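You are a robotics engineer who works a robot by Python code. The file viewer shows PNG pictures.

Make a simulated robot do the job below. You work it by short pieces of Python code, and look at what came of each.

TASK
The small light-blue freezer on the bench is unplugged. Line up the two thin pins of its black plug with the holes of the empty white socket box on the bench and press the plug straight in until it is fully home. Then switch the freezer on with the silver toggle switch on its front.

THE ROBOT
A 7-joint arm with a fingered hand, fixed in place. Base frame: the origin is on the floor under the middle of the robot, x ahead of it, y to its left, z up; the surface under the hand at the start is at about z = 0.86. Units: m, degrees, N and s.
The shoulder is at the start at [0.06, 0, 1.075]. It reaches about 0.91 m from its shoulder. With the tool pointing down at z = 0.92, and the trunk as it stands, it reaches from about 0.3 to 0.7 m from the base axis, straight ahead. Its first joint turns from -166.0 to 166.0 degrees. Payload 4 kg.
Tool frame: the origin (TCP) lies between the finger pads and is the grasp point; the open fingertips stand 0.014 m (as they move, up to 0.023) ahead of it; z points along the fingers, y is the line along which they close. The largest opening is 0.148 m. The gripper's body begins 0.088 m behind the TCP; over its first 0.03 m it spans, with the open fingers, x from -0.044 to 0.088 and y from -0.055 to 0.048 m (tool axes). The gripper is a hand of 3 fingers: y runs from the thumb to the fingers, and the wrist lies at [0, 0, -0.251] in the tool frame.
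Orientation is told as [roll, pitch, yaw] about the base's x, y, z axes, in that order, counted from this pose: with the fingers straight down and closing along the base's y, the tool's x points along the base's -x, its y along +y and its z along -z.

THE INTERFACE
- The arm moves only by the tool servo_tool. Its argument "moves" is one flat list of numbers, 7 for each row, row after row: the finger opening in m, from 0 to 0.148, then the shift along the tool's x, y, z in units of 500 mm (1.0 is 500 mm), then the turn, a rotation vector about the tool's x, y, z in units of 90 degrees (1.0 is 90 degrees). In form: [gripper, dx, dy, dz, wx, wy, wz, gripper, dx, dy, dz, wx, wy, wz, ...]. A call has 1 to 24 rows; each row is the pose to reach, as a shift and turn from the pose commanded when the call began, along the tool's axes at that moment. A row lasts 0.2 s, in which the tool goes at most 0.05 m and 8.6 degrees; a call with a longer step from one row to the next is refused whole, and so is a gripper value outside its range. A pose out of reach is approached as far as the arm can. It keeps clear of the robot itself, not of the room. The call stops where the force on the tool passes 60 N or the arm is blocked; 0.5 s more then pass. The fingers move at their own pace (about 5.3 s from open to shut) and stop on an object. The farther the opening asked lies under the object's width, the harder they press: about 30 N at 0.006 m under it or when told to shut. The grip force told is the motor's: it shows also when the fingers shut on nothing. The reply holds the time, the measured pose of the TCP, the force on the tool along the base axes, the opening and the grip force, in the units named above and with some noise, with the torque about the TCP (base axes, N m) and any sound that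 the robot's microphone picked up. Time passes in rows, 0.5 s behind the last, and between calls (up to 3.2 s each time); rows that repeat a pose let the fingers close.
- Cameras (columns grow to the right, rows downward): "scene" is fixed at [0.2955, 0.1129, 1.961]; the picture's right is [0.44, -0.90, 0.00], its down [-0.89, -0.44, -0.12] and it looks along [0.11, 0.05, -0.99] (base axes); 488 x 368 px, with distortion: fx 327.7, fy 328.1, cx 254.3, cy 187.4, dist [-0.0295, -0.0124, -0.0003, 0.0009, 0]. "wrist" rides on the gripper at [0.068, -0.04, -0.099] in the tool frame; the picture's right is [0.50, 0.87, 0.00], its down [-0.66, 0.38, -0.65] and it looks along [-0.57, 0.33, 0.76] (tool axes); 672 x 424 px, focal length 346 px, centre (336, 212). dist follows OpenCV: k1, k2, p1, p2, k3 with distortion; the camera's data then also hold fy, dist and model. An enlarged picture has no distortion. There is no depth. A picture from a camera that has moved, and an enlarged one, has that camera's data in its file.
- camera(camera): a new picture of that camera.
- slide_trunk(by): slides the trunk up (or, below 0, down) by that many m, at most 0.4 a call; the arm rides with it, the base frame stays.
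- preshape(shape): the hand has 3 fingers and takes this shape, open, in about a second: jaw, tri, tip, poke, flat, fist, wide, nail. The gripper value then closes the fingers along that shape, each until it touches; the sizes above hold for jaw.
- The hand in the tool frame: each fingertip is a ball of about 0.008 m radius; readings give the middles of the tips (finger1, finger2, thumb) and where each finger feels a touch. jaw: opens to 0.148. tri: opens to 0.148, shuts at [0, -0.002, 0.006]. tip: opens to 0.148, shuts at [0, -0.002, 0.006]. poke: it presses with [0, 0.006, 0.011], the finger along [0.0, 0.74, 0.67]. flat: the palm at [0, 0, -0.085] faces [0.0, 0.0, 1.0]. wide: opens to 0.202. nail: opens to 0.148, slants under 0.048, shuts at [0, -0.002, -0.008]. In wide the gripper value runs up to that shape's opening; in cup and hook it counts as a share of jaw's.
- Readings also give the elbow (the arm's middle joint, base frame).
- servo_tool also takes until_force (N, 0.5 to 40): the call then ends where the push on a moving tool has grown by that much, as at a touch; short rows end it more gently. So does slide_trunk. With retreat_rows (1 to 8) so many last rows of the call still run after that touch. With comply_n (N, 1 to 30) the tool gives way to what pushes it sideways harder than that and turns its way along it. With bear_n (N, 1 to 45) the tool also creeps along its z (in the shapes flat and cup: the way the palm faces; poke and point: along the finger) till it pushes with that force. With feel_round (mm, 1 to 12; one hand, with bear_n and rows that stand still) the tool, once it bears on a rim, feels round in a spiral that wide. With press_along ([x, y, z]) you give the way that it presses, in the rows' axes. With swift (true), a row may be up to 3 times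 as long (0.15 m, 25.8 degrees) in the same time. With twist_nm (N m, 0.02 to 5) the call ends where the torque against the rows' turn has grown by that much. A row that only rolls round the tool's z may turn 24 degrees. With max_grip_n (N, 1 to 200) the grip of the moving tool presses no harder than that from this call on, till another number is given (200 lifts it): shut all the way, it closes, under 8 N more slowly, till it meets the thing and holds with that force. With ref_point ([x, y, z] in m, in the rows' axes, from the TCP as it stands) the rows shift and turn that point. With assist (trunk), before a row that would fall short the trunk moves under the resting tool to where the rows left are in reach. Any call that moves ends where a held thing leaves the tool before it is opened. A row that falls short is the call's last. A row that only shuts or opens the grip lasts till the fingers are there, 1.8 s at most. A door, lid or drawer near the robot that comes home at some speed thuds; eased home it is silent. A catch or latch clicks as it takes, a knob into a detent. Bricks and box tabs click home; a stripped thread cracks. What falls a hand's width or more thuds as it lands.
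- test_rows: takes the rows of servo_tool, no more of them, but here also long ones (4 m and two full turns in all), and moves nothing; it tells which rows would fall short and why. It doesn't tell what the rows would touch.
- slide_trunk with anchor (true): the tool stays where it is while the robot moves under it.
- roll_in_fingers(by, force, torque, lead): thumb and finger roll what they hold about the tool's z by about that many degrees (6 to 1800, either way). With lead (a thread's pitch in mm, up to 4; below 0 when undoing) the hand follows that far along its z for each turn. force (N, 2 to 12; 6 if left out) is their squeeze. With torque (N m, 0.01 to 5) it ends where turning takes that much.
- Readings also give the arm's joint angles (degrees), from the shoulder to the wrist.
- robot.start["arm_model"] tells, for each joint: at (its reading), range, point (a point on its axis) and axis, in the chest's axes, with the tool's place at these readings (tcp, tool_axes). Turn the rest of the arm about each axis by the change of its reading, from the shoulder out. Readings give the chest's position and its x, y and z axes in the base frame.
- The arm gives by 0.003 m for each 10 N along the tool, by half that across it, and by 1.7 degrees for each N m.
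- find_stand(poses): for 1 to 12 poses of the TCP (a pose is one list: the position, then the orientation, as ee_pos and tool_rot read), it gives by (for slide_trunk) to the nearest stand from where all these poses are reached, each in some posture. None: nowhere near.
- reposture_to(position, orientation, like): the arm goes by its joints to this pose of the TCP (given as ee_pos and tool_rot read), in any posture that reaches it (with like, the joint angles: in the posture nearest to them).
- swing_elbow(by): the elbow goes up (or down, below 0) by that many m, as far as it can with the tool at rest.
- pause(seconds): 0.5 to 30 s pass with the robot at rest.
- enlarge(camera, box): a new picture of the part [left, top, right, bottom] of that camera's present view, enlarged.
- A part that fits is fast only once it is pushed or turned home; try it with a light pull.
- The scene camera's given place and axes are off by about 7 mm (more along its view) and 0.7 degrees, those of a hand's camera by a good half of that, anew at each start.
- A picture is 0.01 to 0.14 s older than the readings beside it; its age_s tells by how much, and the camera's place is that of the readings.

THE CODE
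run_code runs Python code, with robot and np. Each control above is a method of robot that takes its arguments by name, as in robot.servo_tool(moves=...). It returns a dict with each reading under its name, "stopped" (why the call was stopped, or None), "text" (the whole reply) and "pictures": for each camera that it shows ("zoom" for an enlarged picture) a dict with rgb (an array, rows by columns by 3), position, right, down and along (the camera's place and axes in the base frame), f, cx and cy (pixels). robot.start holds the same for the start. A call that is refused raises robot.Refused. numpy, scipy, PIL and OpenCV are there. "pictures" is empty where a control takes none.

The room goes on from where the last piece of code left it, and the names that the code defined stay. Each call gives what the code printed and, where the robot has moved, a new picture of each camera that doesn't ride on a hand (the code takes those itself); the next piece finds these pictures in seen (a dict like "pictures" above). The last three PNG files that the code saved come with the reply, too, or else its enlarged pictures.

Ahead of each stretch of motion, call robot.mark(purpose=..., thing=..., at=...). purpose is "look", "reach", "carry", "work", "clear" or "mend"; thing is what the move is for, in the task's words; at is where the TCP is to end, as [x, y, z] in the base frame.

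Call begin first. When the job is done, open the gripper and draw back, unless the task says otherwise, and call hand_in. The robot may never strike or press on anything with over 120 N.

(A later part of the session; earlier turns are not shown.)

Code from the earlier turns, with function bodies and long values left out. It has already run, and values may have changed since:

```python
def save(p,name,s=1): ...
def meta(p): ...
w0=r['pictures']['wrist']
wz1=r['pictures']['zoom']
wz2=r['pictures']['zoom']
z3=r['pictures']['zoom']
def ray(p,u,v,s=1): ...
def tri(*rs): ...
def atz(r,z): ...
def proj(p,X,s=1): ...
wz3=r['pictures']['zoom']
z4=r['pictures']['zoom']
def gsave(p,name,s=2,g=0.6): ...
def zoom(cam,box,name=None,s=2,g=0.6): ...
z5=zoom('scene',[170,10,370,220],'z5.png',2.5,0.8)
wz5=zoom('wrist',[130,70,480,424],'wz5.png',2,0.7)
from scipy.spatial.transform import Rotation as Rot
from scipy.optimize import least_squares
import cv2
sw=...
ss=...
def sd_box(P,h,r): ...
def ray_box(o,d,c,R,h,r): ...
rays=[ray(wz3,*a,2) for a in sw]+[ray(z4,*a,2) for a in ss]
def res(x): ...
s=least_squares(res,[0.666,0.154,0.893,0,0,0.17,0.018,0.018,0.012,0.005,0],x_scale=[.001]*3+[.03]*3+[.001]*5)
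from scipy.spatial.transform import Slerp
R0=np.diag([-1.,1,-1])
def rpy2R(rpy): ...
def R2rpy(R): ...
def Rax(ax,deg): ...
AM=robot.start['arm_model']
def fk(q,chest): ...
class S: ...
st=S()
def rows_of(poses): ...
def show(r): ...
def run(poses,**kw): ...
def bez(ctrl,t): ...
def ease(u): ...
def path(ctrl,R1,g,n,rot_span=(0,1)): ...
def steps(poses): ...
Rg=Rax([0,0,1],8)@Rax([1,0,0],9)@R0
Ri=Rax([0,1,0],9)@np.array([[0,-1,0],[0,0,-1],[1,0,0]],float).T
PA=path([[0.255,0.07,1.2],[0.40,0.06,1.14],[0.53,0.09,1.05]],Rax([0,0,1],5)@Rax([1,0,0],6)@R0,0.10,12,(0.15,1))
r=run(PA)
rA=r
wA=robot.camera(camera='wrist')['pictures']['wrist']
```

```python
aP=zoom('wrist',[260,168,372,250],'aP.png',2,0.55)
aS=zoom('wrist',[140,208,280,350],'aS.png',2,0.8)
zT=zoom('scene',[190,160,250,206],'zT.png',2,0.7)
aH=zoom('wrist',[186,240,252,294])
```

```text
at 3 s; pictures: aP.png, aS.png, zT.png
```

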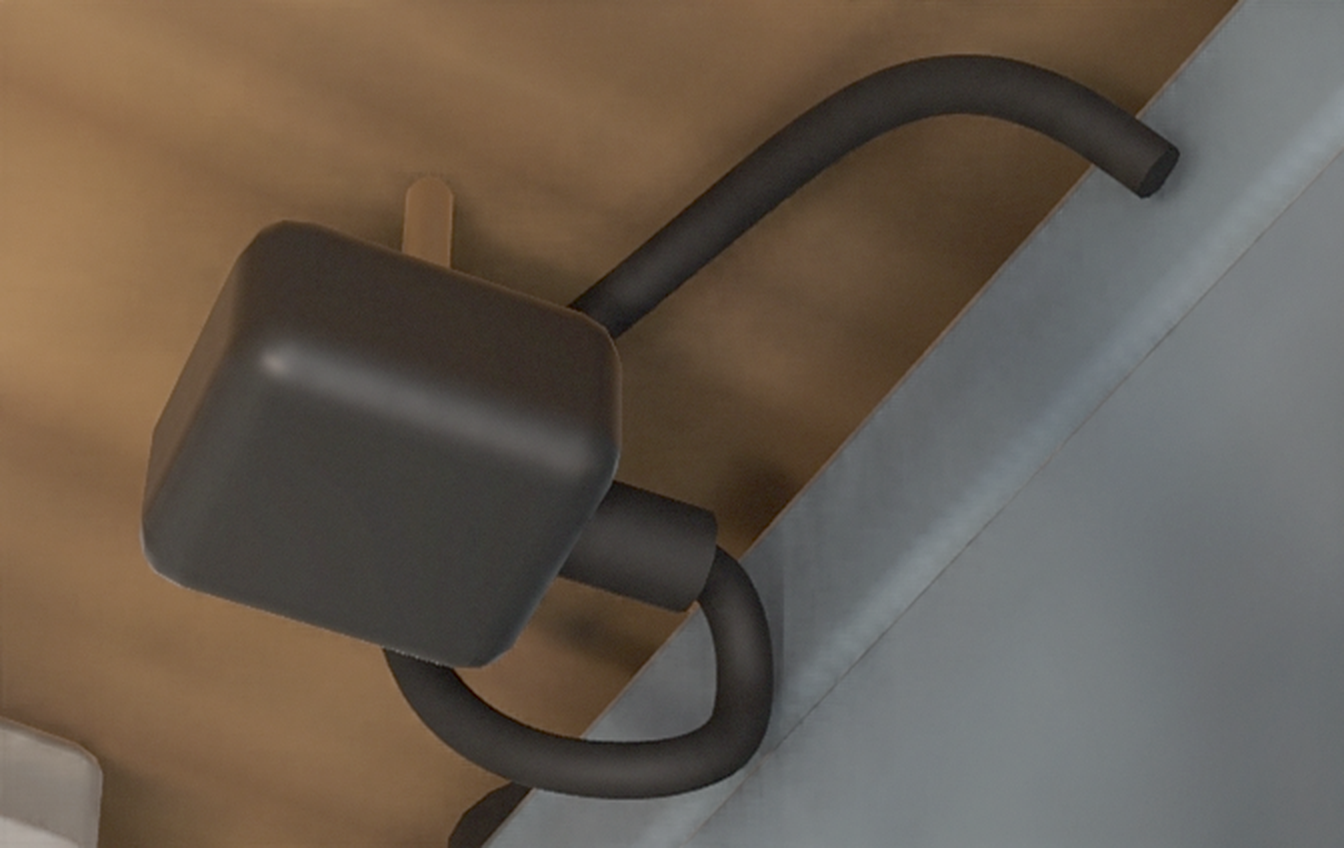

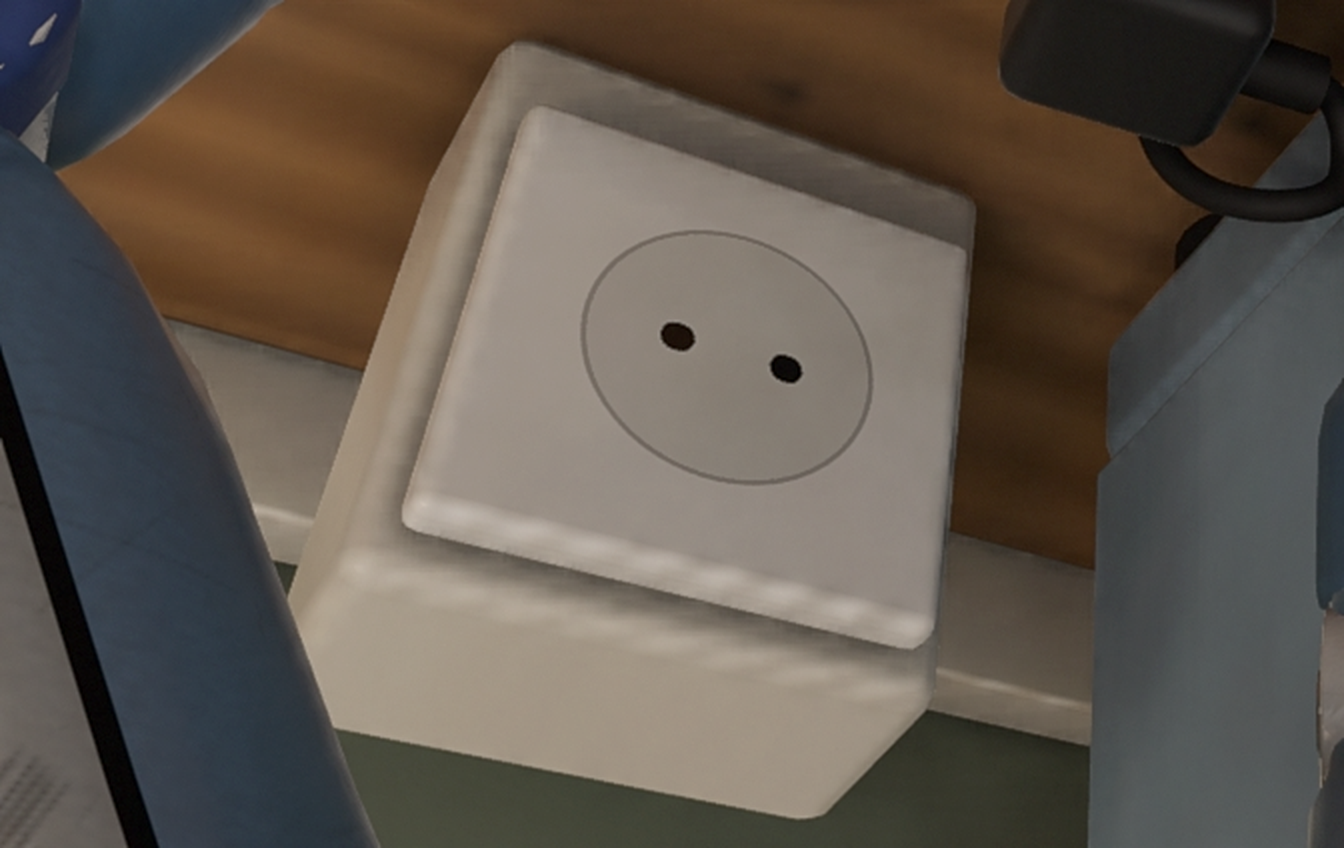

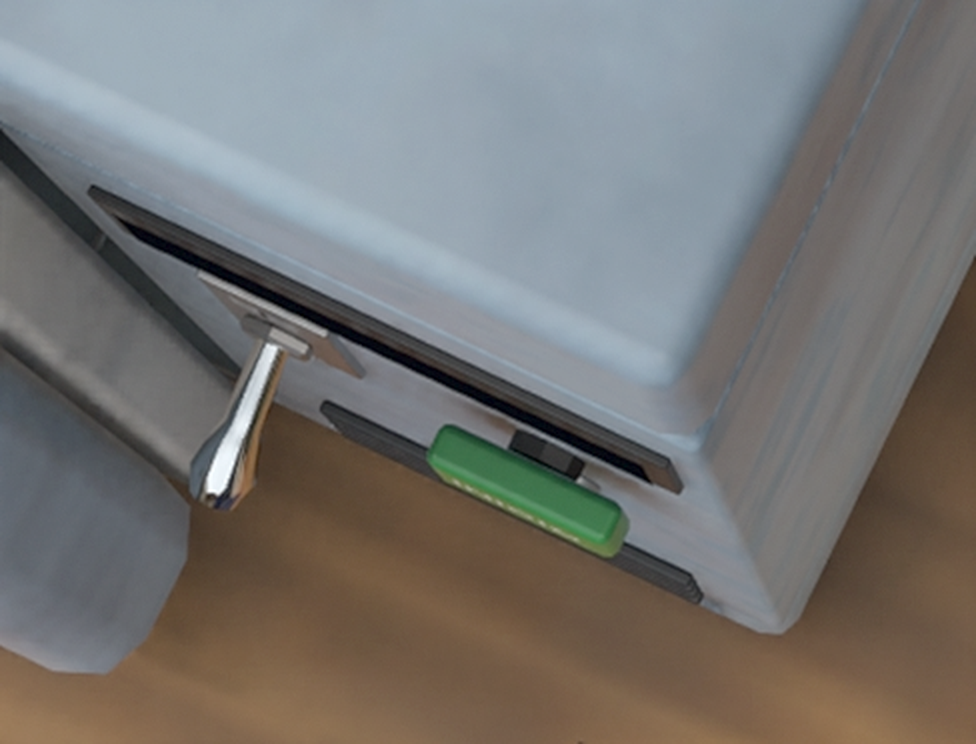

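```python
def blob(p,u,v,s,rad=14):
    im=np.asarray(p['rgb']).astype(float).mean(2); u=int(u/s);v=int(v/s)
    w=im[v-rad:v+rad+1,u-rad:u+rad+1]; hi=np.median(np.r_[w[0],w[-1],w[:,0],w[:,-1]]); lo=np.percentile(w,3)
    m=np.clip((hi-w)/(hi-lo),0,1); m[m<0.3]=0
    yy,xx=np.mgrid[v-rad:v+rad+1,u-rad:u+rad+1]
    return ((xx*m).sum()/m.sum()+0.5,(yy*m).sum()/m.sum()+0.5,1)
obs={ # name: [(pic,u,v,scale)]
'h+':[(wz1,*blob(wz1,396,360,1.5,10)),(z3,*blob(z3,560,354,2,7)),(aS,*blob(aS,786,369,2))],
'h-':[(wz1,*blob(wz1,341,343,1.5,10)),(z3,*blob(z3,615,379,2,7)),(aS,*blob(aS,677,336,2))],
'cordin':[(wz3,1050,226,2),(z4,174,613,2),(aP,1160,172,2)],
'b_scr':[(wz5,537,280,2),(z5,615,626,2.5),(wA,735,244,2)],
'b_scr2':[(wz5,292,103,2),(z5,783,771,2.5),(wA,329,47,2)][1:],
'b_knot':[(wz5,545,259,2),(z5,608,648,2.5),(wA,754,209,2)],
'b_knot3':[(wz1,336,80,1.5),(z3,612,635,2),(wA,414,346,2)],
'b_knot4':[(wz1,432,222,1.5),(z3,549,431,2),(aS,788,93,2)],
'b_knot5':[(z5,881,634,2.5),(wA,238,176,2)],
'b_knot2':[(wz5,541,141,2),(z5,601,755,2.5)],
'b_paper':[(wz5,19,99,2),(z5,980,760,2.5)],
'pin':[(wz3,557,234,2),(aP,429,200,2)],
'tplate1':[(wz2,541,485,1.5),(zT,326,336,2)],
'tplate2':[(wz2,673,537,1.5),(zT,198,274,2)],
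'disp1':[(wz5,722,470,2),(zT,667,461,2)],
'disp2':[(wz5,1000,571,2),(zT,89,191,2)],
'disp3':[(wz2,138,408,1.5),(zT,679,493,2)],
}
def is_scene(p): return abs(p['position'][2]-1.961)<1e-3
def camR(p): 
    M=np.array([p['right'],p['down'],p['along']],float).T; U,_,Vt=np.linalg.svd(M); return U@Vt
CAL=np.zeros(12)
def corr(p,cal=None):
    cal=CAL if cal is None else cal
    c=cal[6:] if is_scene(p) else cal[:6]
    R=camR(p); R2=R@Rot.from_rotvec(c[3:]).as_matrix()
    q=dict(p); q['position']=np.array(p['position'])+R@c[:3]; q['right'],q['down'],q['along']=R2.T
    return q
def tipw(r,i): return np.array(r['ee_pos'])+rpy2R(r['tool_rot'])@np.array(r['fingertips'][i])
for i in range(3): print(proj(wA,tipw(rA,i),2), 2*345.7*0.008/((tipw(rA,i)-wA['position'])@wA['along']), proj(w0,tipw(robot.start,i)))
def bundle(obs,known=[]):
    names=list(obs); X0=np.array([tri(*[ray(p,u,v,s) for p,u,v,s in obs[n]])[0] for n in names])
    def f(x):
        cal=x[:12]; zb=x[12]; X=x[13:].reshape(-1,3); out=[]
        for n,Xi in zip(names,X):
            for p,u,v,s in obs[n]:
                sig=0.002 if 'knot' in n else 0.001
                out+=list((proj(corr(p,cal),Xi)-np.array([u,v])/s)/p['f']/sig)
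            if n.startswith('b_'): out.append((Xi[2]-zb)/0.0003)
        for p,Xk,u,v,s,sig in known: out+=list((proj(corr(p,cal),Xk)-np.array([u,v])/s)/p['f']/sig)
        out+=list(cal/np.r_[[0.0025]*3,[0.005]*3,0.005,0.005,0.009,[0.009]*3])
        return np.array(out)
    s=least_squares(f,np.r_[np.zeros(12),0.865,X0.ravel()],x_scale=0.001)
    sd=np.sqrt(np.diag(np.linalg.inv(s.jac.T@s.jac)))
    print('cal',s.x[:12],'sd',sd[:12],'bench',s.x[12],sd[12],'rms',np.sqrt((s.fun**2).mean()),np.abs(s.fun).max())
    X=dict(zip(names,s.x[13:].reshape(-1,3)))
    for n,e in zip(names,sd[13:].reshape(-1,3)): print(n,X[n],e)
    return s.x[:12],X
CAL,X=bundle(obs)
```

```text
[983.7248 233.0784] 49.867838655587626 [571.8385  81.2829]
[672.1198 566.0382] 32.78244239743757 [336.0683 312.1835]
[360.32   230.9676] 49.470815128511965 [99.0366 79.6281]
cal [-0.0034 -0.0013 -0.0019  0.0008  0.0112 -0.0054 -0.0246 -0.0058 -0.0135
  0.0052  0.034  -0.0413] sd [0.0023 0.0024 0.0024 0.0024 0.002  0.0032 0.0035 0.0042 0.0043 0.0041
 0.0037 0.004 ] bench 0.8458346369384782 0.002771315825579647 rms 4.876577839333611 33.919650661195305
h+ [0.7709 0.1328 0.907 ] [0.0028 0.0026 0.0029]
h- [0.7727 0.113  0.9058] [0.0028 0.0026 0.003 ]
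cordin [0.6167 0.2033 0.8782] [0.0024 0.0026 0.0028]
b_scr [0.571  0.1771 0.8462] [0.0024 0.0027 0.0028]
b_scr2 [ 0.5872 -0.0059  0.8463] [0.0024 0.0026 0.0028]
b_knot [0.552  0.1738 0.8459] [0.0024 0.0027 0.0028]
b_knot3 [0.7093 0.0732 0.8457] [0.0026 0.0026 0.0028]
b_knot4 [0.7667 0.1233 0.8458] [0.0027 0.0027 0.0028]
b_knot5 [ 0.6618 -0.0219  0.8458] [0.0026 0.0026 0.0028]
b_knot2 [0.4755 0.1389 0.8458] [0.0026 0.0028 0.0028]
b_paper [ 0.608  -0.1331  0.8452] [0.0028 0.003  0.0028]
pin [0.6759 0.1568 0.8496] [0.0026 0.0027 0.0032]
tplate1 [0.3599 0.2723 1.1061] [0.0025 0.0026 0.003 ]
tplate2 [0.3589 0.2957 1.1061] [0.0025 0.0027 0.003 ]
disp1 [0.3642 0.2088 1.1538] [0.0025 0.0024 0.0029]
disp2 [0.3597 0.3063 1.1563] [0.0024 0.0027 0.0028]
disp3 [0.3632 0.2082 1.1209] [0.0026 0.0024 0.0031]
at 3 s; pictures: none, as the robot has not moved
```

```python
for n in obs: print(n,*tri(*[ray(p,u,v,s) for p,u,v,s in obs[n]]))
print(proj(z5,atz(ray(wA,329,47,2),0.868),2.5))
obs['b_scr2']=[(z5,830,703,2.5),(wA,329,47,2)]
CAL,X=bundle(obs)
```

```text
h+ [0.7376 0.1259 0.9326] [0.0016, 0.003, 0.0041]
h- [0.7371 0.1076 0.9331] [0.0014, 0.0027, 0.0038]
cordin [0.6049 0.1975 0.8934] [0.0016, 0.0055, 0.0053]
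b_scr [0.5604 0.1723 0.8646] [0.0008, 0.0059, 0.0052]
b_scr2 [0.4432 0.0422 1.2026] [0.0013, 0.0013]
b_knot [0.5434 0.1704 0.8617] [0.0015, 0.0062, 0.0053]
b_knot3 [0.6851 0.0725 0.8713] [0.0011, 0.0027, 0.0038]
b_knot4 [0.7391 0.1187 0.8707] [0.0009, 0.0037, 0.0045]
b_knot5 [ 0.6312 -0.012   0.8915] [0.0006, 0.0006]
b_knot2 [0.4562 0.1389 0.8797] [0.0009, 0.0009]
b_paper [ 0.5822 -0.1219  0.8696] [0.0011, 0.0011]
pin [0.6721 0.154  0.8573] [0.0003, 0.0003]
tplate1 [0.354  0.2683 1.1149] [0.0017, 0.0017]
tplate2 [0.3543 0.2918 1.1134] [0.0018, 0.0018]
disp1 [0.3554 0.2053 1.1632] [0.0002, 0.0002]
disp2 [0.3553 0.3024 1.1613] [0.0019, 0.0019]
disp3 [0.3541 0.2047 1.133 ] [0.0005, 0.0005]
[836.1083 693.0048]
cal [-0.0006 -0.0008  0.0002  0.002   0.0013 -0.0008 -0.0028 -0.0022 -0.0068
  0.0056  0.0062  0.0054] sd [0.0023 0.0024 0.0024 0.0024 0.002  0.0032 0.0035 0.0042 0.0042 0.0042
 0.0038 0.004 ] bench 0.8544143936149466 0.002744097930934519 rms 0.364826383131775 1.5380430107937864
h+ [0.754  0.1268 0.9192] [0.0027 0.0026 0.0029]
h- [0.7541 0.1078 0.9193] [0.0028 0.0025 0.0029]
cordin [0.6137 0.1997 0.883 ] [0.0024 0.0026 0.0028]
b_scr [0.5678 0.1737 0.8545] [0.0024 0.0026 0.0027]
b_scr2 [ 0.5859 -0.0045  0.8544] [0.0024 0.0026 0.0028]
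b_knot [0.5493 0.1707 0.8544] [0.0024 0.0027 0.0028]
b_knot3 [0.7002 0.0711 0.8544] [0.0026 0.0026 0.0028]
b_knot4 [0.756  0.119  0.8544] [0.0026 0.0026 0.0028]
b_knot5 [ 0.654  -0.0199  0.8544] [0.0025 0.0026 0.0028]
b_knot2 [0.4694 0.1383 0.8544] [0.0026 0.0028 0.0028]
b_paper [ 0.5943 -0.1295  0.8544] [0.0028 0.0029 0.0028]
pin [0.672  0.1537 0.8549] [0.0026 0.0027 0.0031]
tplate1 [0.3618 0.2734 1.1042] [0.0025 0.0026 0.003 ]
tplate2 [0.3617 0.2976 1.1031] [0.0025 0.0027 0.003 ]
disp1 [0.3629 0.2086 1.1546] [0.0025 0.0024 0.0029]
disp2 [0.3623 0.3079 1.1539] [0.0024 0.0027 0.0028]
disp3 [0.3619 0.208  1.1223] [0.0025 0.0024 0.003 ]
at 3 s; pictures: none, as the robot has not moved
```

```python
sa=[(290,221),(340,230),(400,251),(480,278),(560,305),(600,322),(620,365),(621,440),(605,492),(560,575),(520,635),(478,667),(390,648),(280,615),(190,588),(150,565),(142,520),(152,440),(190,360),(230,275),(255,238)]
sil=[(wz3,sw),(z4,ss),(aP,sa)]
def fit_plug(sil,x0,pins=[],fixdim=None):
    rays=[ray(corr(p),*a,2) for p,L in sil for a in L]
    prs=[(ray(corr(p),u,v,2),sx) for p,u,v,sx in pins]
    def res(x):
        if fixdim is not None: x=np.r_[x[:6],fixdim]
        R=Rot.from_rotvec(x[3:6]).as_matrix()
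        out=[ray_box(o,d,x[:3],R,x[6:9],x[9]) for o,d in rays]
        for (o,d),sx in prs:
            a=x[:3]+R@[sx*0.0095,0,0]; n=np.cross(d,R[:,2]); out.append((a-o)@n/np.linalg.norm(n))
        return np.array(out)*1000
    x0=np.array(x0)[:6] if fixdim is not None else x0
    s=least_squares(res,x0,x_scale=([.001]*3+[.03]*3+[.001]*4)[:len(x0)])
    print(s.x,np.degrees(s.x[3:6]),'max',np.abs(s.fun).max(),'rms',np.sqrt((s.fun**2).mean()))
    return np.r_[s.x,fixdim] if fixdim is not None else s.x
pins=[(wz3,557,234,-1),(wz3,530,300,-1),(aP,429,200,-1),(aP,427,255,-1)]
PL=fit_plug(sil,[0.68,0.154,0.886,0,0,0.15,0.018,0.018,0.012,0.005],pins)
Rp=Rot.from_rotvec(PL[3:6]).as_matrix()
print('pin in plug frame',Rp.T@(X['pin']-PL[:3]))
print('relief end',Rp.T@(tri(ray(corr(wz3),755,548,2),ray(corr(z4),404,309,2),ray(corr(aP),702,562,2))[0]-PL[:3]))
# knuckle of thumb in tool frame
def toolray(p,r,u,v,s):
    o,d=ray(corr(p),u,v,s); R=rpy2R(r['tool_rot']); return R.T@(o-r['ee_pos']),R.T@d
for (u,v,xx) in [(112,388,0.011),(322,268,0.008)]:
    o,d=toolray(wA,rA,u,v,2); print(o+d*(xx-o[0])/d[0])
for (u,v,xx) in [(70,192,0.011),(89,102,0.008)]:
    o,d=toolray(w0,robot.start,u,v,1); print(o+d*(xx-o[0])/d[0])
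```

```text
[ 0.6809  0.1538  0.8845  0.0424 -0.0277  0.1411  0.0178  0.0198  0.0119
  0.0061] [ 2.4321 -1.5877  8.0872] max 0.6654258915904914 rms 0.25079956908858586
pin in plug frame [-0.0097 -0.0001 -0.0293]
relief end [-0.0006  0.0341  0.0024]
[ 0.011  -0.0638 -0.0497]
[ 0.008  -0.0575 -0.0168]
[ 0.011  -0.0629 -0.0474]
[ 0.008  -0.0751 -0.0155]
at 3 s; pictures: none, as the robot has not moved
```

```python
Rg=Rax([0,0,1],8)@Rax([1,0,0],8)@R0
tipc=PL[:3]+Rax([0,0,1],8)@[0,0.0015,0.002]
pg=tipc-Rg[:,2]*0.006; print(pg)
pB=pg-Rg[:,2]*0.05
PB=path([[0.60,0.11,1.01],pg-Rg[:,2]*0.10,pB],Rg,0.064,10); print(steps(PB))
robot.mark(purpose='reach',thing='black plug',at=[float(a) for a in pg])
rB=run(PB)
rr=robot.camera(camera='wrist'); wB=rr['pictures']['wrist']; gsave(wB,'wB.png',2,0.7); print(meta(wB)); print(rr['text'])
```

```text
[0.6808 0.1545 0.8925]
(np.float64(0.02512872585276845), np.float64(0.44707264250930046))
time_s: 5.4
ee_pos: [0.6826, 0.1495, 0.9416]
tool_rot: [7.9, 0.1, 7.8]
force: [0.3, 0.2, 0.0]
moment: [-0.02, 0.01, 0.0]
gripper_width: 0.0633
gripper_force: 0.1
shape: jaw
fingertips: [[0.0344, 0.0196, 0.0058], [-0.0339, 0.0202, 0.0057], [0.0004, -0.0396, 0.0063]]
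joint angles: [-14.6, 61.7, -13.2, 37.8, 19.8, 81.7, -92.6]
elbow: [0.3658, 0.0732, 1.2035]
joints allow a turn about the tool's z of: [270.0, -80.0]
trunk travel left (down, up): [-0.51, 0.08]
chest position: [-0.0012, -0.0004, 1.0747]
chest axes: [[1.0, 0.0, -0.0001], [0.0, 1.0, 0.0], [0.0001, 0.0, 1.0]]
{'position': array([0.6219, 0.0858, 1.0351]), 'right': array([-0.6125,  0.7815,  0.1193]), 'down': array([0.6107, 0.3718, 0.6991]), 'along': array([ 0.5019,  0.5011, -0.705 ]), 'f': 345.7, 'cx': 336.0, 'cy': 212.0, 'age_s': 0.03}
taken
at 5 s; pictures: scene, wB.png
```

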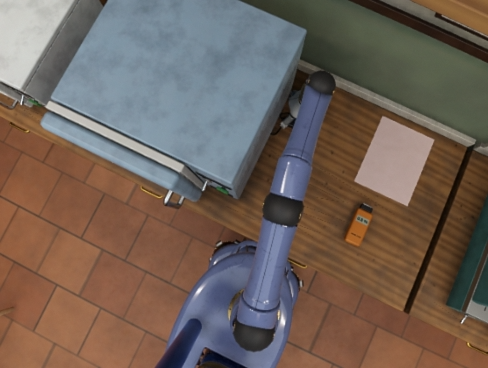

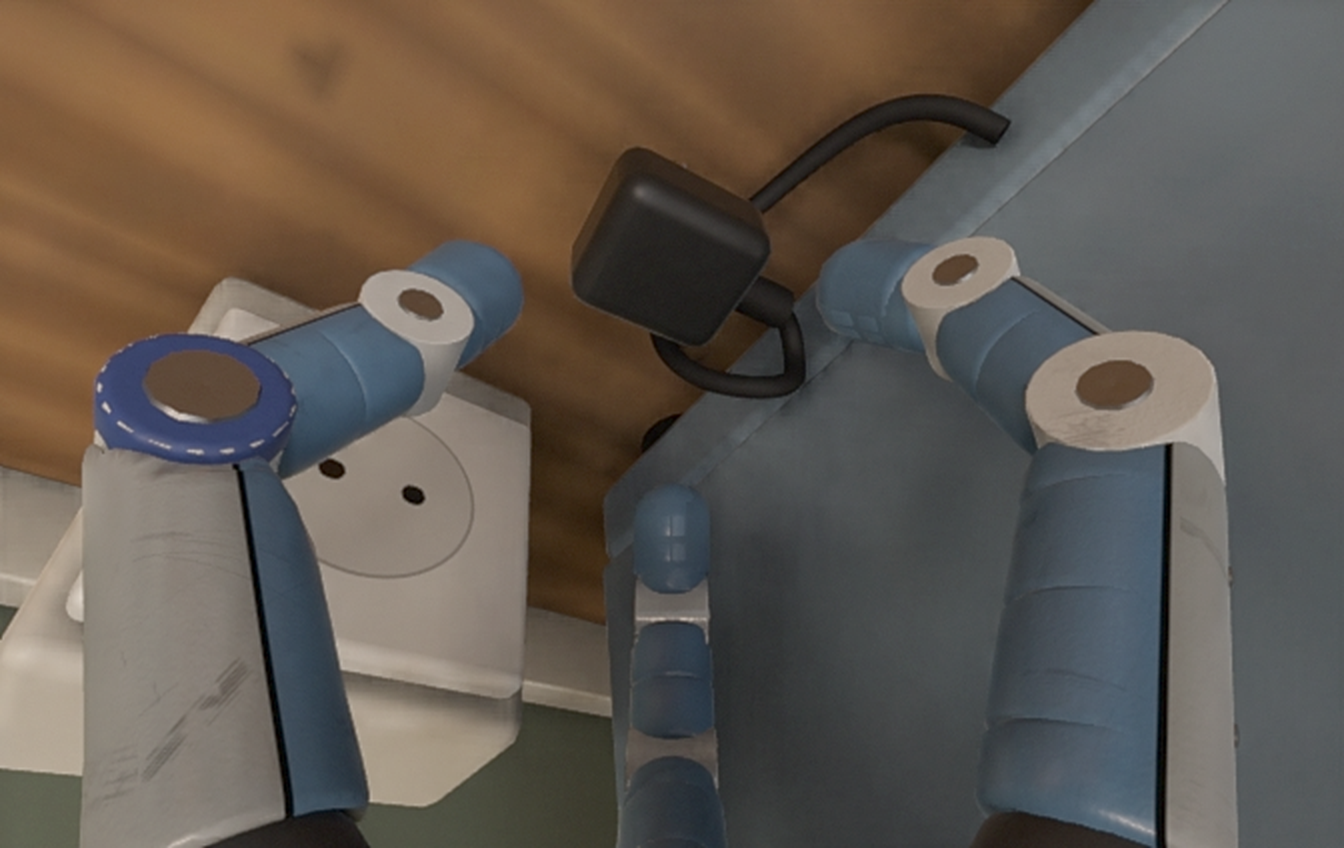

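```python
bP=zoom('wrist',[275,65,410,205],'bP.png',2,0.55)
bS=zoom('wrist',[140,180,280,300])
bF=zoom('wrist',[190,100,480,310],'bF.png',2,0.7)
for p in (wB,bP,bS,bF): print(p['position'],p['along'])
def campose_in_tool(p,r):
    R=rpy2R(r['tool_rot']); return R.T@(p['position']-np.array(r['ee_pos'])), R.T@camR(p)
for p,r in ((w0,robot.start),(wA,rA),(wB,rB)): print(*campose_in_tool(p,r)); print(fk(r['joint angles'],np.array(r['chest position']))[0],r['ee_pos'])
print(pB)
from PIL import ImageDraw
def box_pts(x):
    R=Rot.from_rotvec(x[3:6]).as_matrix(); h=x[6:9]; r=x[9]
    rng=np.random.default_rng(0); n=rng.normal(size=(6000,3)); n/=np.linalg.norm(n,axis=1)[:,None]
    return (np.sign(n)*(h-r)+n*r)@R.T+x[:3]
def projN(p,P,s=1):
    q=np.array(P)-p['position']; z=q@p['along']; return np.c_[p['cx']+p['f']*(q@p['right'])/z,p['cy']+p['f']*(q@p['down'])/z]*s
def draw_plug(I,p,x,s=2,col='lime'):
    uv=projN(corr(p),box_pts(x),s); h=cv2.convexHull(uv.astype('float32'))[:,0]; d=ImageDraw.Draw(I); d.line([tuple(a) for a in h]+[tuple(h[0])],fill=col)
    R=Rot.from_rotvec(x[3:6]).as_matrix()
    for sx in(-1,1): d.line([tuple(a) for a in projN(corr(p),[x[:3]+R@[sx*.0095,0,-.012],x[:3]+R@[sx*.0095,0,-.031]],s)],fill='yellow')
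I=gsave(bF,'bF.png',2,0.7); draw_plug(I,bF,PL); d=ImageDraw.Draw(I)
for i in range(3):
    c=corr(bF); t=tipw(rB,i); u,v=proj(c,t,2); rr_=2*c['f']*0.008/((t-c['position'])@c['along']); d.ellipse([u-rr_,v-rr_,u+rr_,v+rr_],outline='red')
I.save('bF.png')
print(proj(corr(wB),X['h+'],2),proj(corr(wB),X['h-'],2),proj(corr(wB),X['cordin'],2))
```

```text
[0.6219 0.0858 1.0351] [ 0.5019  0.5011 -0.705 ]
[0.6219 0.0858 1.0351] [ 0.5019  0.5011 -0.705 ]
[0.6219 0.0858 1.0351] [ 0.5019  0.5011 -0.705 ]
[0.6219 0.0858 1.0351] [ 0.5019  0.5011 -0.705 ]
[ 0.0691 -0.0393 -0.0987] [[ 0.4995 -0.6545 -0.5676]
 [ 0.8663  0.3769  0.3278]
 [-0.0006 -0.6554  0.7552]]
[0.2761 0.1664 1.204 ] [0.2774, 0.1665, 1.2048]
[ 0.068  -0.0391 -0.0987] [[ 0.4998 -0.6557 -0.5659]
 [ 0.8661  0.378   0.327 ]
 [-0.0005 -0.6536  0.7569]]
[0.5285 0.0909 1.0508] [0.5303, 0.0902, 1.0511]
[ 0.0689 -0.0415 -0.1   ] [[ 0.5009 -0.6543 -0.5665]
 [ 0.8655  0.3791  0.3275]
 [ 0.0005 -0.6544  0.7562]]
[0.681  0.1489 0.9414] [0.6826, 0.1495, 0.9416]
[0.6818 0.1476 0.942 ]
[415.9013 489.7068] [335.6044 463.1316] [1001.4331  131.3843]
at 5 s; pictures: bP.png, bF.png
```

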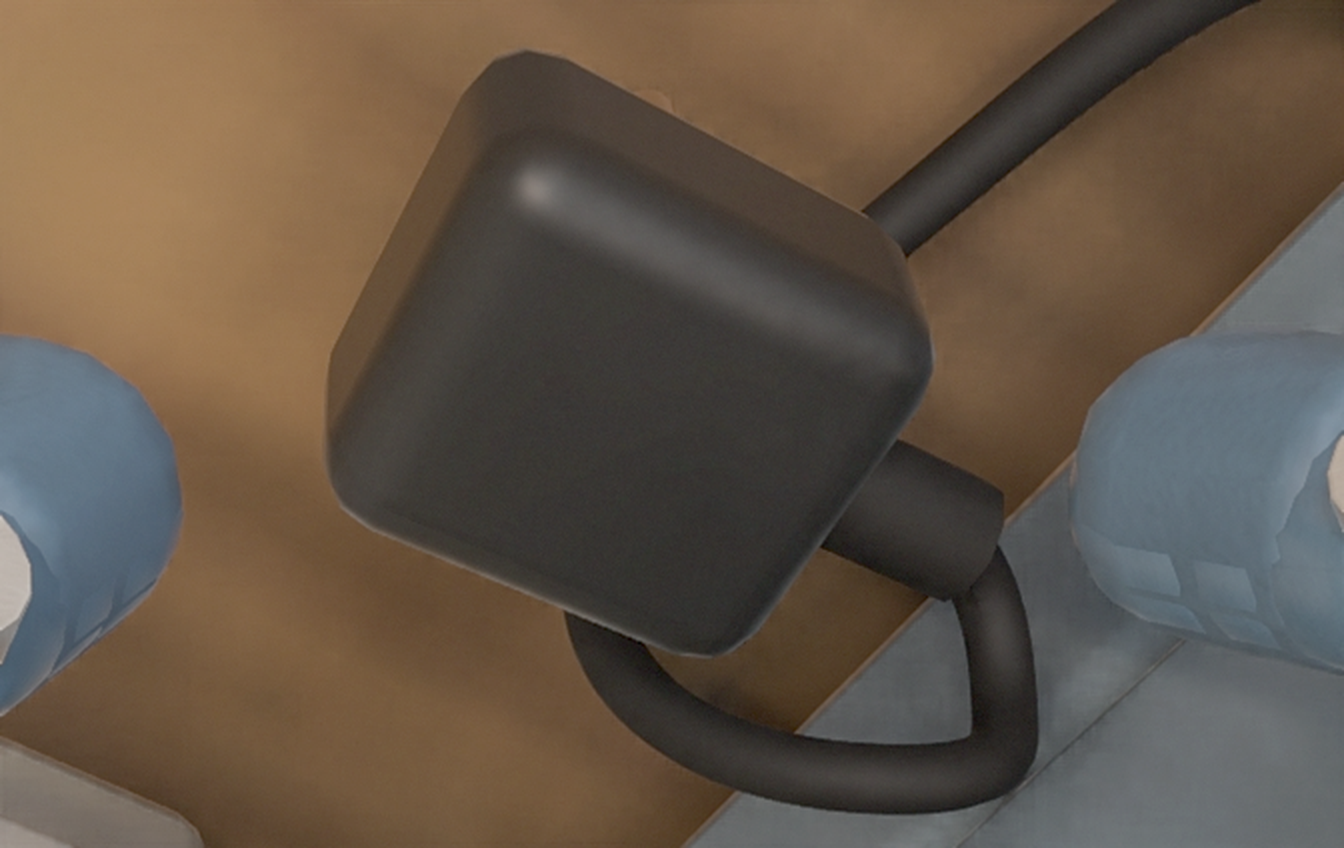

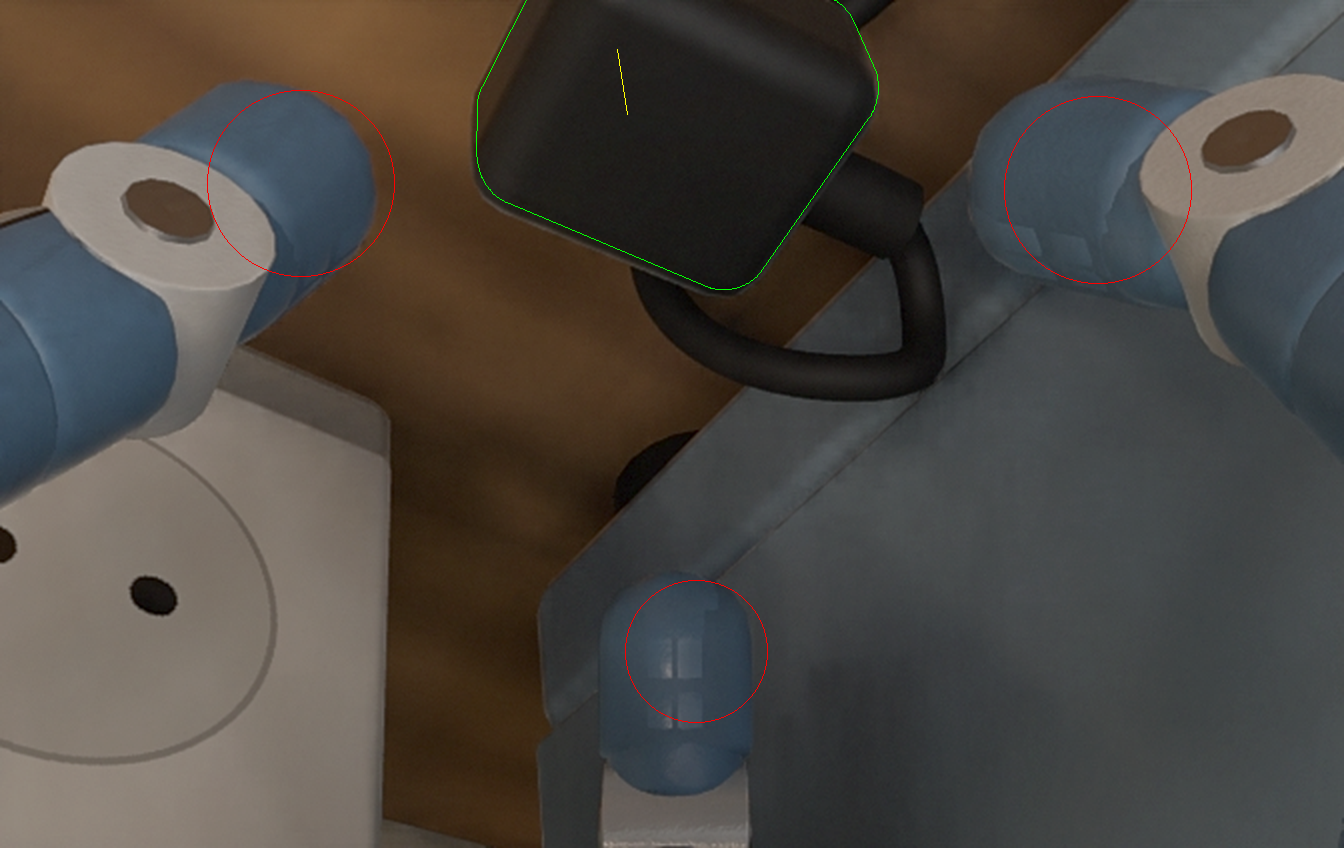

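```python
CT=np.array([0.0684,-0.0395,-0.099]); 
RCT=np.array([[0.5,-0.6548,-0.5667],[0.866,0.378,0.3272],[0,-0.6544,0.7561]]); U,_,Vt=np.linalg.svd(RCT); RCT=U@Vt
def toolpose(p):
    R=camR(p)@RCT.T; return np.array(p['position'])-R@CT,R
for p in (w0,wA,wB): t,R=toolpose(p); print(t,R2rpy(R))
def tips(p,rad):
    t,R=toolpose(p); return [t+R@np.array([rad*np.cos(a),rad*np.sin(a),0.006]) for a in np.radians([30,150,270])]
tb=tips(wB,0.0396); ta=tips(wA,0.058)
print([proj(corr(bF),t,2) for t in tb],[proj(corr(wA),t,2) for t in ta])
known=[(bF,tb[0],1063,181,2,0.004),(bF,tb[1],676,644,2,0.003),(bF,tb[2],281,178,2,0.004),
       (wA,ta[0],970,240,2,0.006),(wA,ta[1],672,567,2,0.004),(wA,ta[2],367,242,2,0.006)]
u,v=proj(bS,ray(wB,413,495,2)[0]+ray(wB,413,495,2)[1]); obs['h+']=obs['h+'][:3]+[(bS,*blob(bS,u,v,1,26))]
u,v=proj(bS,ray(wB,332,469,2)[0]+ray(wB,332,469,2)[1]); obs['h-']=obs['h-'][:3]+[(bS,u,v,1)]
obs['cordin']=obs['cordin'][:3]+[(wB,1003,132,2)]
obs['b_knot3']=obs['b_knot3'][:3]+[(wB,317,66,2)]
CAL,X=bundle(obs,known)
sb=[(528,50),(566,60),(630,93),(740,149),(860,211),(895,243),(918,295),(932,355),(925,395),(895,440),(822,545),(755,632),(710,655),(670,651),(560,606),(450,561),(360,521),(333,490),(326,430),(331,360),(380,262),(430,160),(465,95),(495,60)]
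sil=[(wz3,sw),(z4,ss),(aP,sa),(bP,sb)]
PL=fit_plug(sil,PL,pins+[(bP,648,100,-1)])
Rp=Rot.from_rotvec(PL[3:6]).as_matrix()
print('pin in plug frame',Rp.T@(X['pin']-PL[:3]))
# freezer lower edge line: intersection of planes from two views
def plane(p,a,b,s=2):
    o,d1=ray(corr(p),*a,s); _,d2=ray(corr(p),*b,s); n=np.cross(d1,d2); n/=np.linalg.norm(n); return n,n@o
pl=[plane(wB,(1092,0),(700,398)),plane(wA,(1040,0),(600,494)),plane(z5,(476,826),(698,380),2.5)]
for x in (0.6,0.72):
    A=np.array([n[1:] for n,c in pl]); b=np.array([c-n[0]*x for n,c in pl]); print(x,np.linalg.lstsq(A,b,rcond=None)[0])
```

```text
[0.2768 0.1668 1.2046] [ 0.0688 -0.0501  0.0659]
[0.5306 0.0906 1.0508] [5.7897 0.1697 4.8956]
[0.6823 0.1473 0.9423] [7.8732 0.0811 7.8606]
[array([1087.438 ,  180.8712]), array([679.4959, 648.4728]), array([275.5715, 180.0368])] [array([985.118 , 239.4933]), array([673.4993, 571.3955]), array([364.5872, 238.7963])]
cal [ 0.0004 -0.001  -0.0027 -0.0031 -0.001   0.0041 -0.0024 -0.0009 -0.009
  0.0066  0.0051  0.0106] sd [0.0003 0.0003 0.0007 0.0013 0.0009 0.0024 0.0031 0.0041 0.0033 0.0038
 0.0033 0.0033] bench 0.8583475098924744 0.0010536389766688575 rms 0.5040074793970463 1.733025229089336
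h+ [0.7522 0.1253 0.9236] [0.0015 0.0006 0.0013]
h- [0.7523 0.1064 0.9236] [0.0015 0.0005 0.0014]
cordin [0.6125 0.1987 0.8873] [0.0004 0.0005 0.0007]
b_scr [0.5667 0.1733 0.8584] [0.0006 0.0007 0.0011]
b_scr2 [ 0.5835 -0.0044  0.8583] [0.0006 0.0006 0.0011]
b_knot [0.5483 0.1704 0.8583] [0.0007 0.0009 0.0011]
b_knot3 [0.6986 0.0701 0.8583] [0.0007 0.0005 0.0011]
b_knot4 [0.7545 0.1178 0.8584] [0.0013 0.0008 0.0011]
b_knot5 [ 0.6512 -0.0201  0.8583] [0.001  0.0007 0.0011]
b_knot2 [0.4683 0.1384 0.8583] [0.0012 0.0011 0.0011]
b_paper [ 0.5912 -0.1292  0.8583] [0.0013 0.001  0.0011]
pin [0.6702 0.1526 0.8596] [0.0013 0.0008 0.0017]
tplate1 [0.3615 0.2737 1.1067] [0.0014 0.0013 0.0018]
tplate2 [0.3615 0.2978 1.1059] [0.0013 0.0014 0.0017]
disp1 [0.3624 0.2086 1.1568] [0.0015 0.0009 0.0015]
disp2 [0.362  0.3081 1.1567] [0.0013 0.0015 0.0013]
disp3 [0.3614 0.2081 1.1244] [0.0015 0.0009 0.0018]
[ 0.6794  0.1527  0.8888  0.0467 -0.0053  0.1398  0.0178  0.0197  0.012
  0.006 ] [ 2.6775 -0.3011  8.0124] max 0.7702833807874182 rms 0.30875647490209035
pin in plug frame [-0.0094 -0.0002 -0.0291]
0.6 [0.2003 0.8735]
0.72 [0.1985 0.8771]
at 5 s; pictures: none, as the robot has not moved
```

```python
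Rg=Rax([0,0,1],7.5)@Rax([1,0,0],9.5)@R0
tipc=PL[:3]+Rp@[0,0.0018,0.0018]
pg=tipc-Rg[:,2]*0.006; print(pg)
PC=path([pg-Rg[:,2]*0.035,pg],Rg,0.057,6)
robot.mark(purpose='reach',thing='black plug',at=[float(a) for a in pg])
rC=run(PC,until_force=5)
wC=robot.camera(camera='wrist')['pictures']['wrist']; I=gsave(wC,'wC.png',2,0.7); draw_plug(I,wC,PL); I.save('wC.png')
t,R=toolpose(wC); print(t,R2rpy(R))
```

```text
[0.6793 0.1534 0.8966]
time_s: 7.6
ee_pos: [0.6788, 0.1542, 0.8966]
tool_rot: [9.6, 0.2, 7.4]
force: [-0.3, 1.1, -0.5]
moment: [0.0, 0.0, -0.02]
gripper_width: 0.0582
gripper_force: 0.1
shape: jaw
fingertips: [[0.0311, 0.0181, 0.0058], [-0.0317, 0.0174, 0.0063], [-0.0001, -0.0368, 0.0055]]
joint angles: [-14.6, 62.6, -11.7, 44.0, 20.7, 74.7, -93.9]
elbow: [0.3666, 0.0695, 1.195]
joints allow a turn about the tool's z of: [280.0, -90.0]
trunk travel left (down, up): [-0.51, 0.08]
chest position: [-0.0011, -0.0003, 1.0747]
chest axes: [[1.0, 0.0, -0.0001], [0.0, 1.0, -0.0002], [0.0001, 0.0002, 1.0]]
[0.6797 0.154  0.8975] [9.4919 0.2116 7.3049]
at 8 s; pictures: scene, wC.png
```

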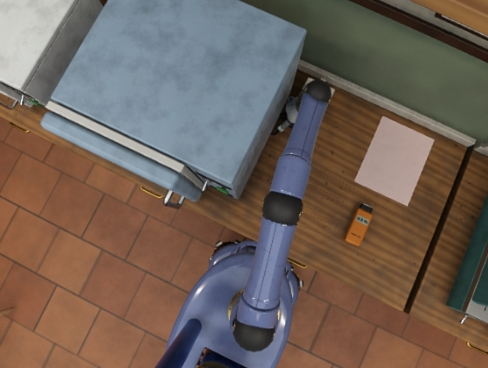

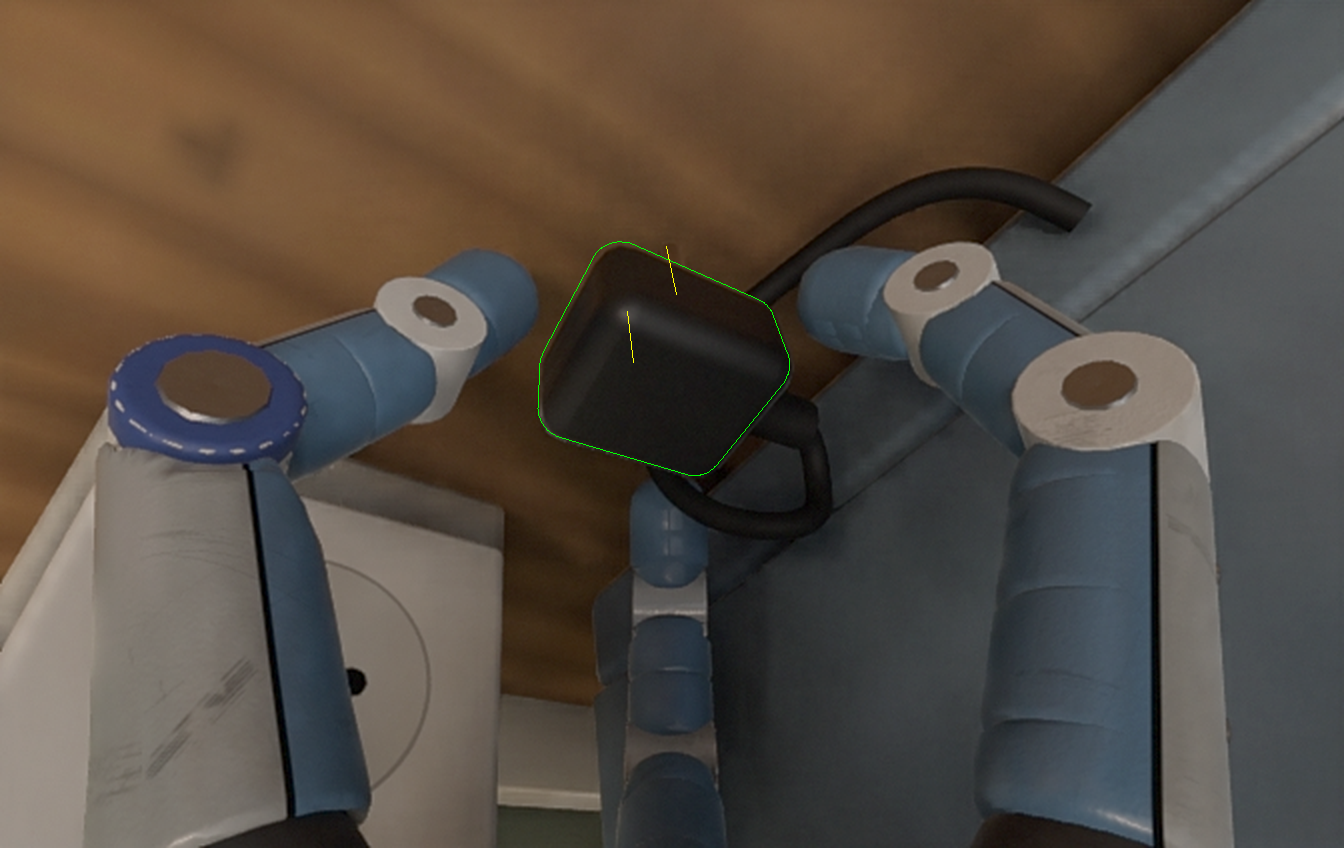

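```python
cP=zoom('wrist',[290,180,440,300],'cP.png',2,0.5)
cv={ 'z4':(z4,[(400,306),(378,282),(367,250),(367,220),(385,203),(430,196),(480,190),(525,186),(555,195),(568,215),(568,238)]),
'wz3':(wz3,[(760,548),(790,565),(810,600),(812,650),(795,695),(750,720),(690,727),(630,720),(585,700),(558,670),(550,642)]),
'aP':(aP,[(708,570),(735,610),(745,670),(738,730),(710,757),(650,770),(580,768),(510,750),(455,715),(425,680),(415,658)]),
'bP':(bP,[(975,570),(995,620),(1005,690),(1003,745),(975,770),(900,778),(800,772),(720,752),(650,710),(615,665),(602,625)])}
def dpoly(q,L):
    L=np.array(L,float); a=L[:-1];b=L[1:]; t=np.clip(((q-a)*(b-a)).sum(1)/((b-a)**2).sum(1),0,1); return np.linalg.norm(a+t[:,None]*(b-a)-q,axis=1).min()
cc={k:corr(p) for k,(p,L) in cv.items()}
cord=[]
for uv in cv['bP'][1]:
    o,d=ray(cc['bP'],*uv,2); best=[]
    for t in np.arange(0.15,0.24,0.0005):
        P=o+t*d; e=sum((dpoly(proj(cc[k],P,2),cv[k][1])/2/cc[k]['f']*np.linalg.norm(P-cc[k]['position']))**2 for k in('z4','wz3','aP')); best.append((e,t))
    e,t=min(best); cord.append(o+t*d); print(o+t*d,round(np.sqrt(e),4),proj(corr(wC),o+t*d,2))
print(tips(wC,0.0365))
```

```text
[0.6771 0.1901 0.8906] 0.0007 [802.9316 430.3153]
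[0.6793 0.1942 0.8925] 0.0003 [811.0251 448.7404]
[0.6825 0.1972 0.897 ] 0.0005 [815.6086 476.6649]
[0.6842 0.1964 0.9033] 0.0009 [816.0991 502.3127]
[0.6858 0.1932 0.907 ] 0.0007 [805.7588 515.9215]
[0.6889 0.1867 0.9089] 0.0006 [776.0839 522.9696]
[0.6943 0.1806 0.9065] 0.0008 [735.3012 520.2198]
[0.6986 0.1761 0.9024] 0.0009 [702.4559 510.195 ]
[0.7018 0.1719 0.8962] 0.001 [673.5809 490.3828]
[0.7026 0.1695 0.8907] 0.0021 [658.9723 469.9516]
[0.701  0.1671 0.8884] 0.0067 [653.366  454.3702]
[array([0.6459, 0.1688, 0.8947]), array([0.7086, 0.1768, 0.8945]), array([0.6841, 0.1193, 0.8856])]
at 8 s; pictures: cP.png
```

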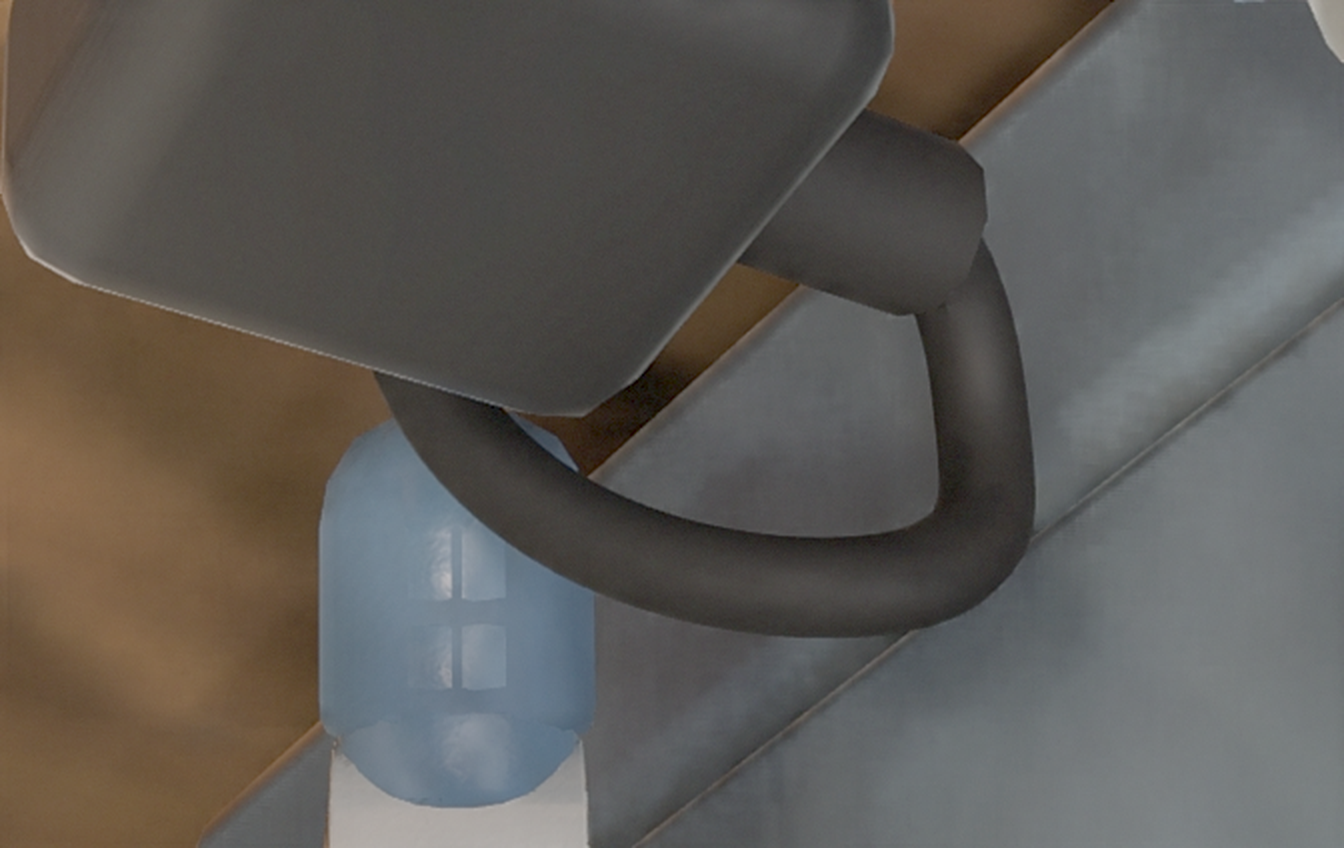

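```python
Rg2=Rax([0,0,1],8)@Rax([1,0,0],7)@R0
tipc=PL[:3]+Rp@[0,-0.0105,0.0012]
pg2=tipc-Rg2[:,2]*0.006; print(pg2)
sl=Slerp([0,1],Rot.from_matrix([st.R,Rg2])); p0=st.p.copy()
P=[]
for u,g,dx in [(0.04,0.068,0.001),(0.2,0.068,0.0018),(0.5,0.068,0.002),(0.8,0.068,0.0015),(0.95,0.066,0.0007),(1,0.058,0)]:
    P.append((g,p0+(pg2-p0)*u+[dx,0,0],sl(u).as_matrix()))
robot.mark(purpose='reach',thing='black plug',at=[float(a) for a in pg2])
rD=run(P)
wD=robot.camera(camera='wrist')['pictures']['wrist']; I=gsave(wD,'wD.png',2,0.7); draw_plug(I,wD,PL); I.save('wD.png')
t,R=toolpose(wD); print(t,R2rpy(R)); print([Rp.T@(a-PL[:3]) for a in tips(wD,0.030)])
```

```text
[0.681  0.1415 0.8955]
time_s: 9.2
ee_pos: [0.6807, 0.1409, 0.8965]
tool_rot: [7.3, -0.2, 8.0]
force: [-0.4, -0.5, -1.4]
moment: [0.01, 0.0, -0.01]
gripper_width: 0.053
gripper_force: 0.0
shape: jaw
fingertips: [[0.0273, 0.0142, 0.0034], [-0.0288, 0.0151, 0.0041], [0.0003, -0.031, 0.004]]
touch: [[0.0224, 0.0133, 0.0052], -, -]
joint angles: [-14.8, 62.3, -12.7, 44.6, 19.1, 74.3, -94.4]
elbow: [0.3654, 0.0689, 1.1994]
joints allow a turn about the tool's z of: [280.0, -90.0]
trunk travel left (down, up): [-0.51, 0.08]
chest position: [-0.0012, -0.0004, 1.0747]
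chest axes: [[1.0, 0.0, -0.0001], [0.0, 1.0, -0.0001], [0.0001, 0.0001, 1.0]]
[0.6807 0.1422 0.8976] [ 7.1641 -0.0967  7.8376]
[array([-0.0261,  0.0053,  0.0047]), array([0.0259, 0.0052, 0.0043]), array([-0.0003, -0.0396,  0.001 ])]
at 9 s; pictures: scene, wD.png
```

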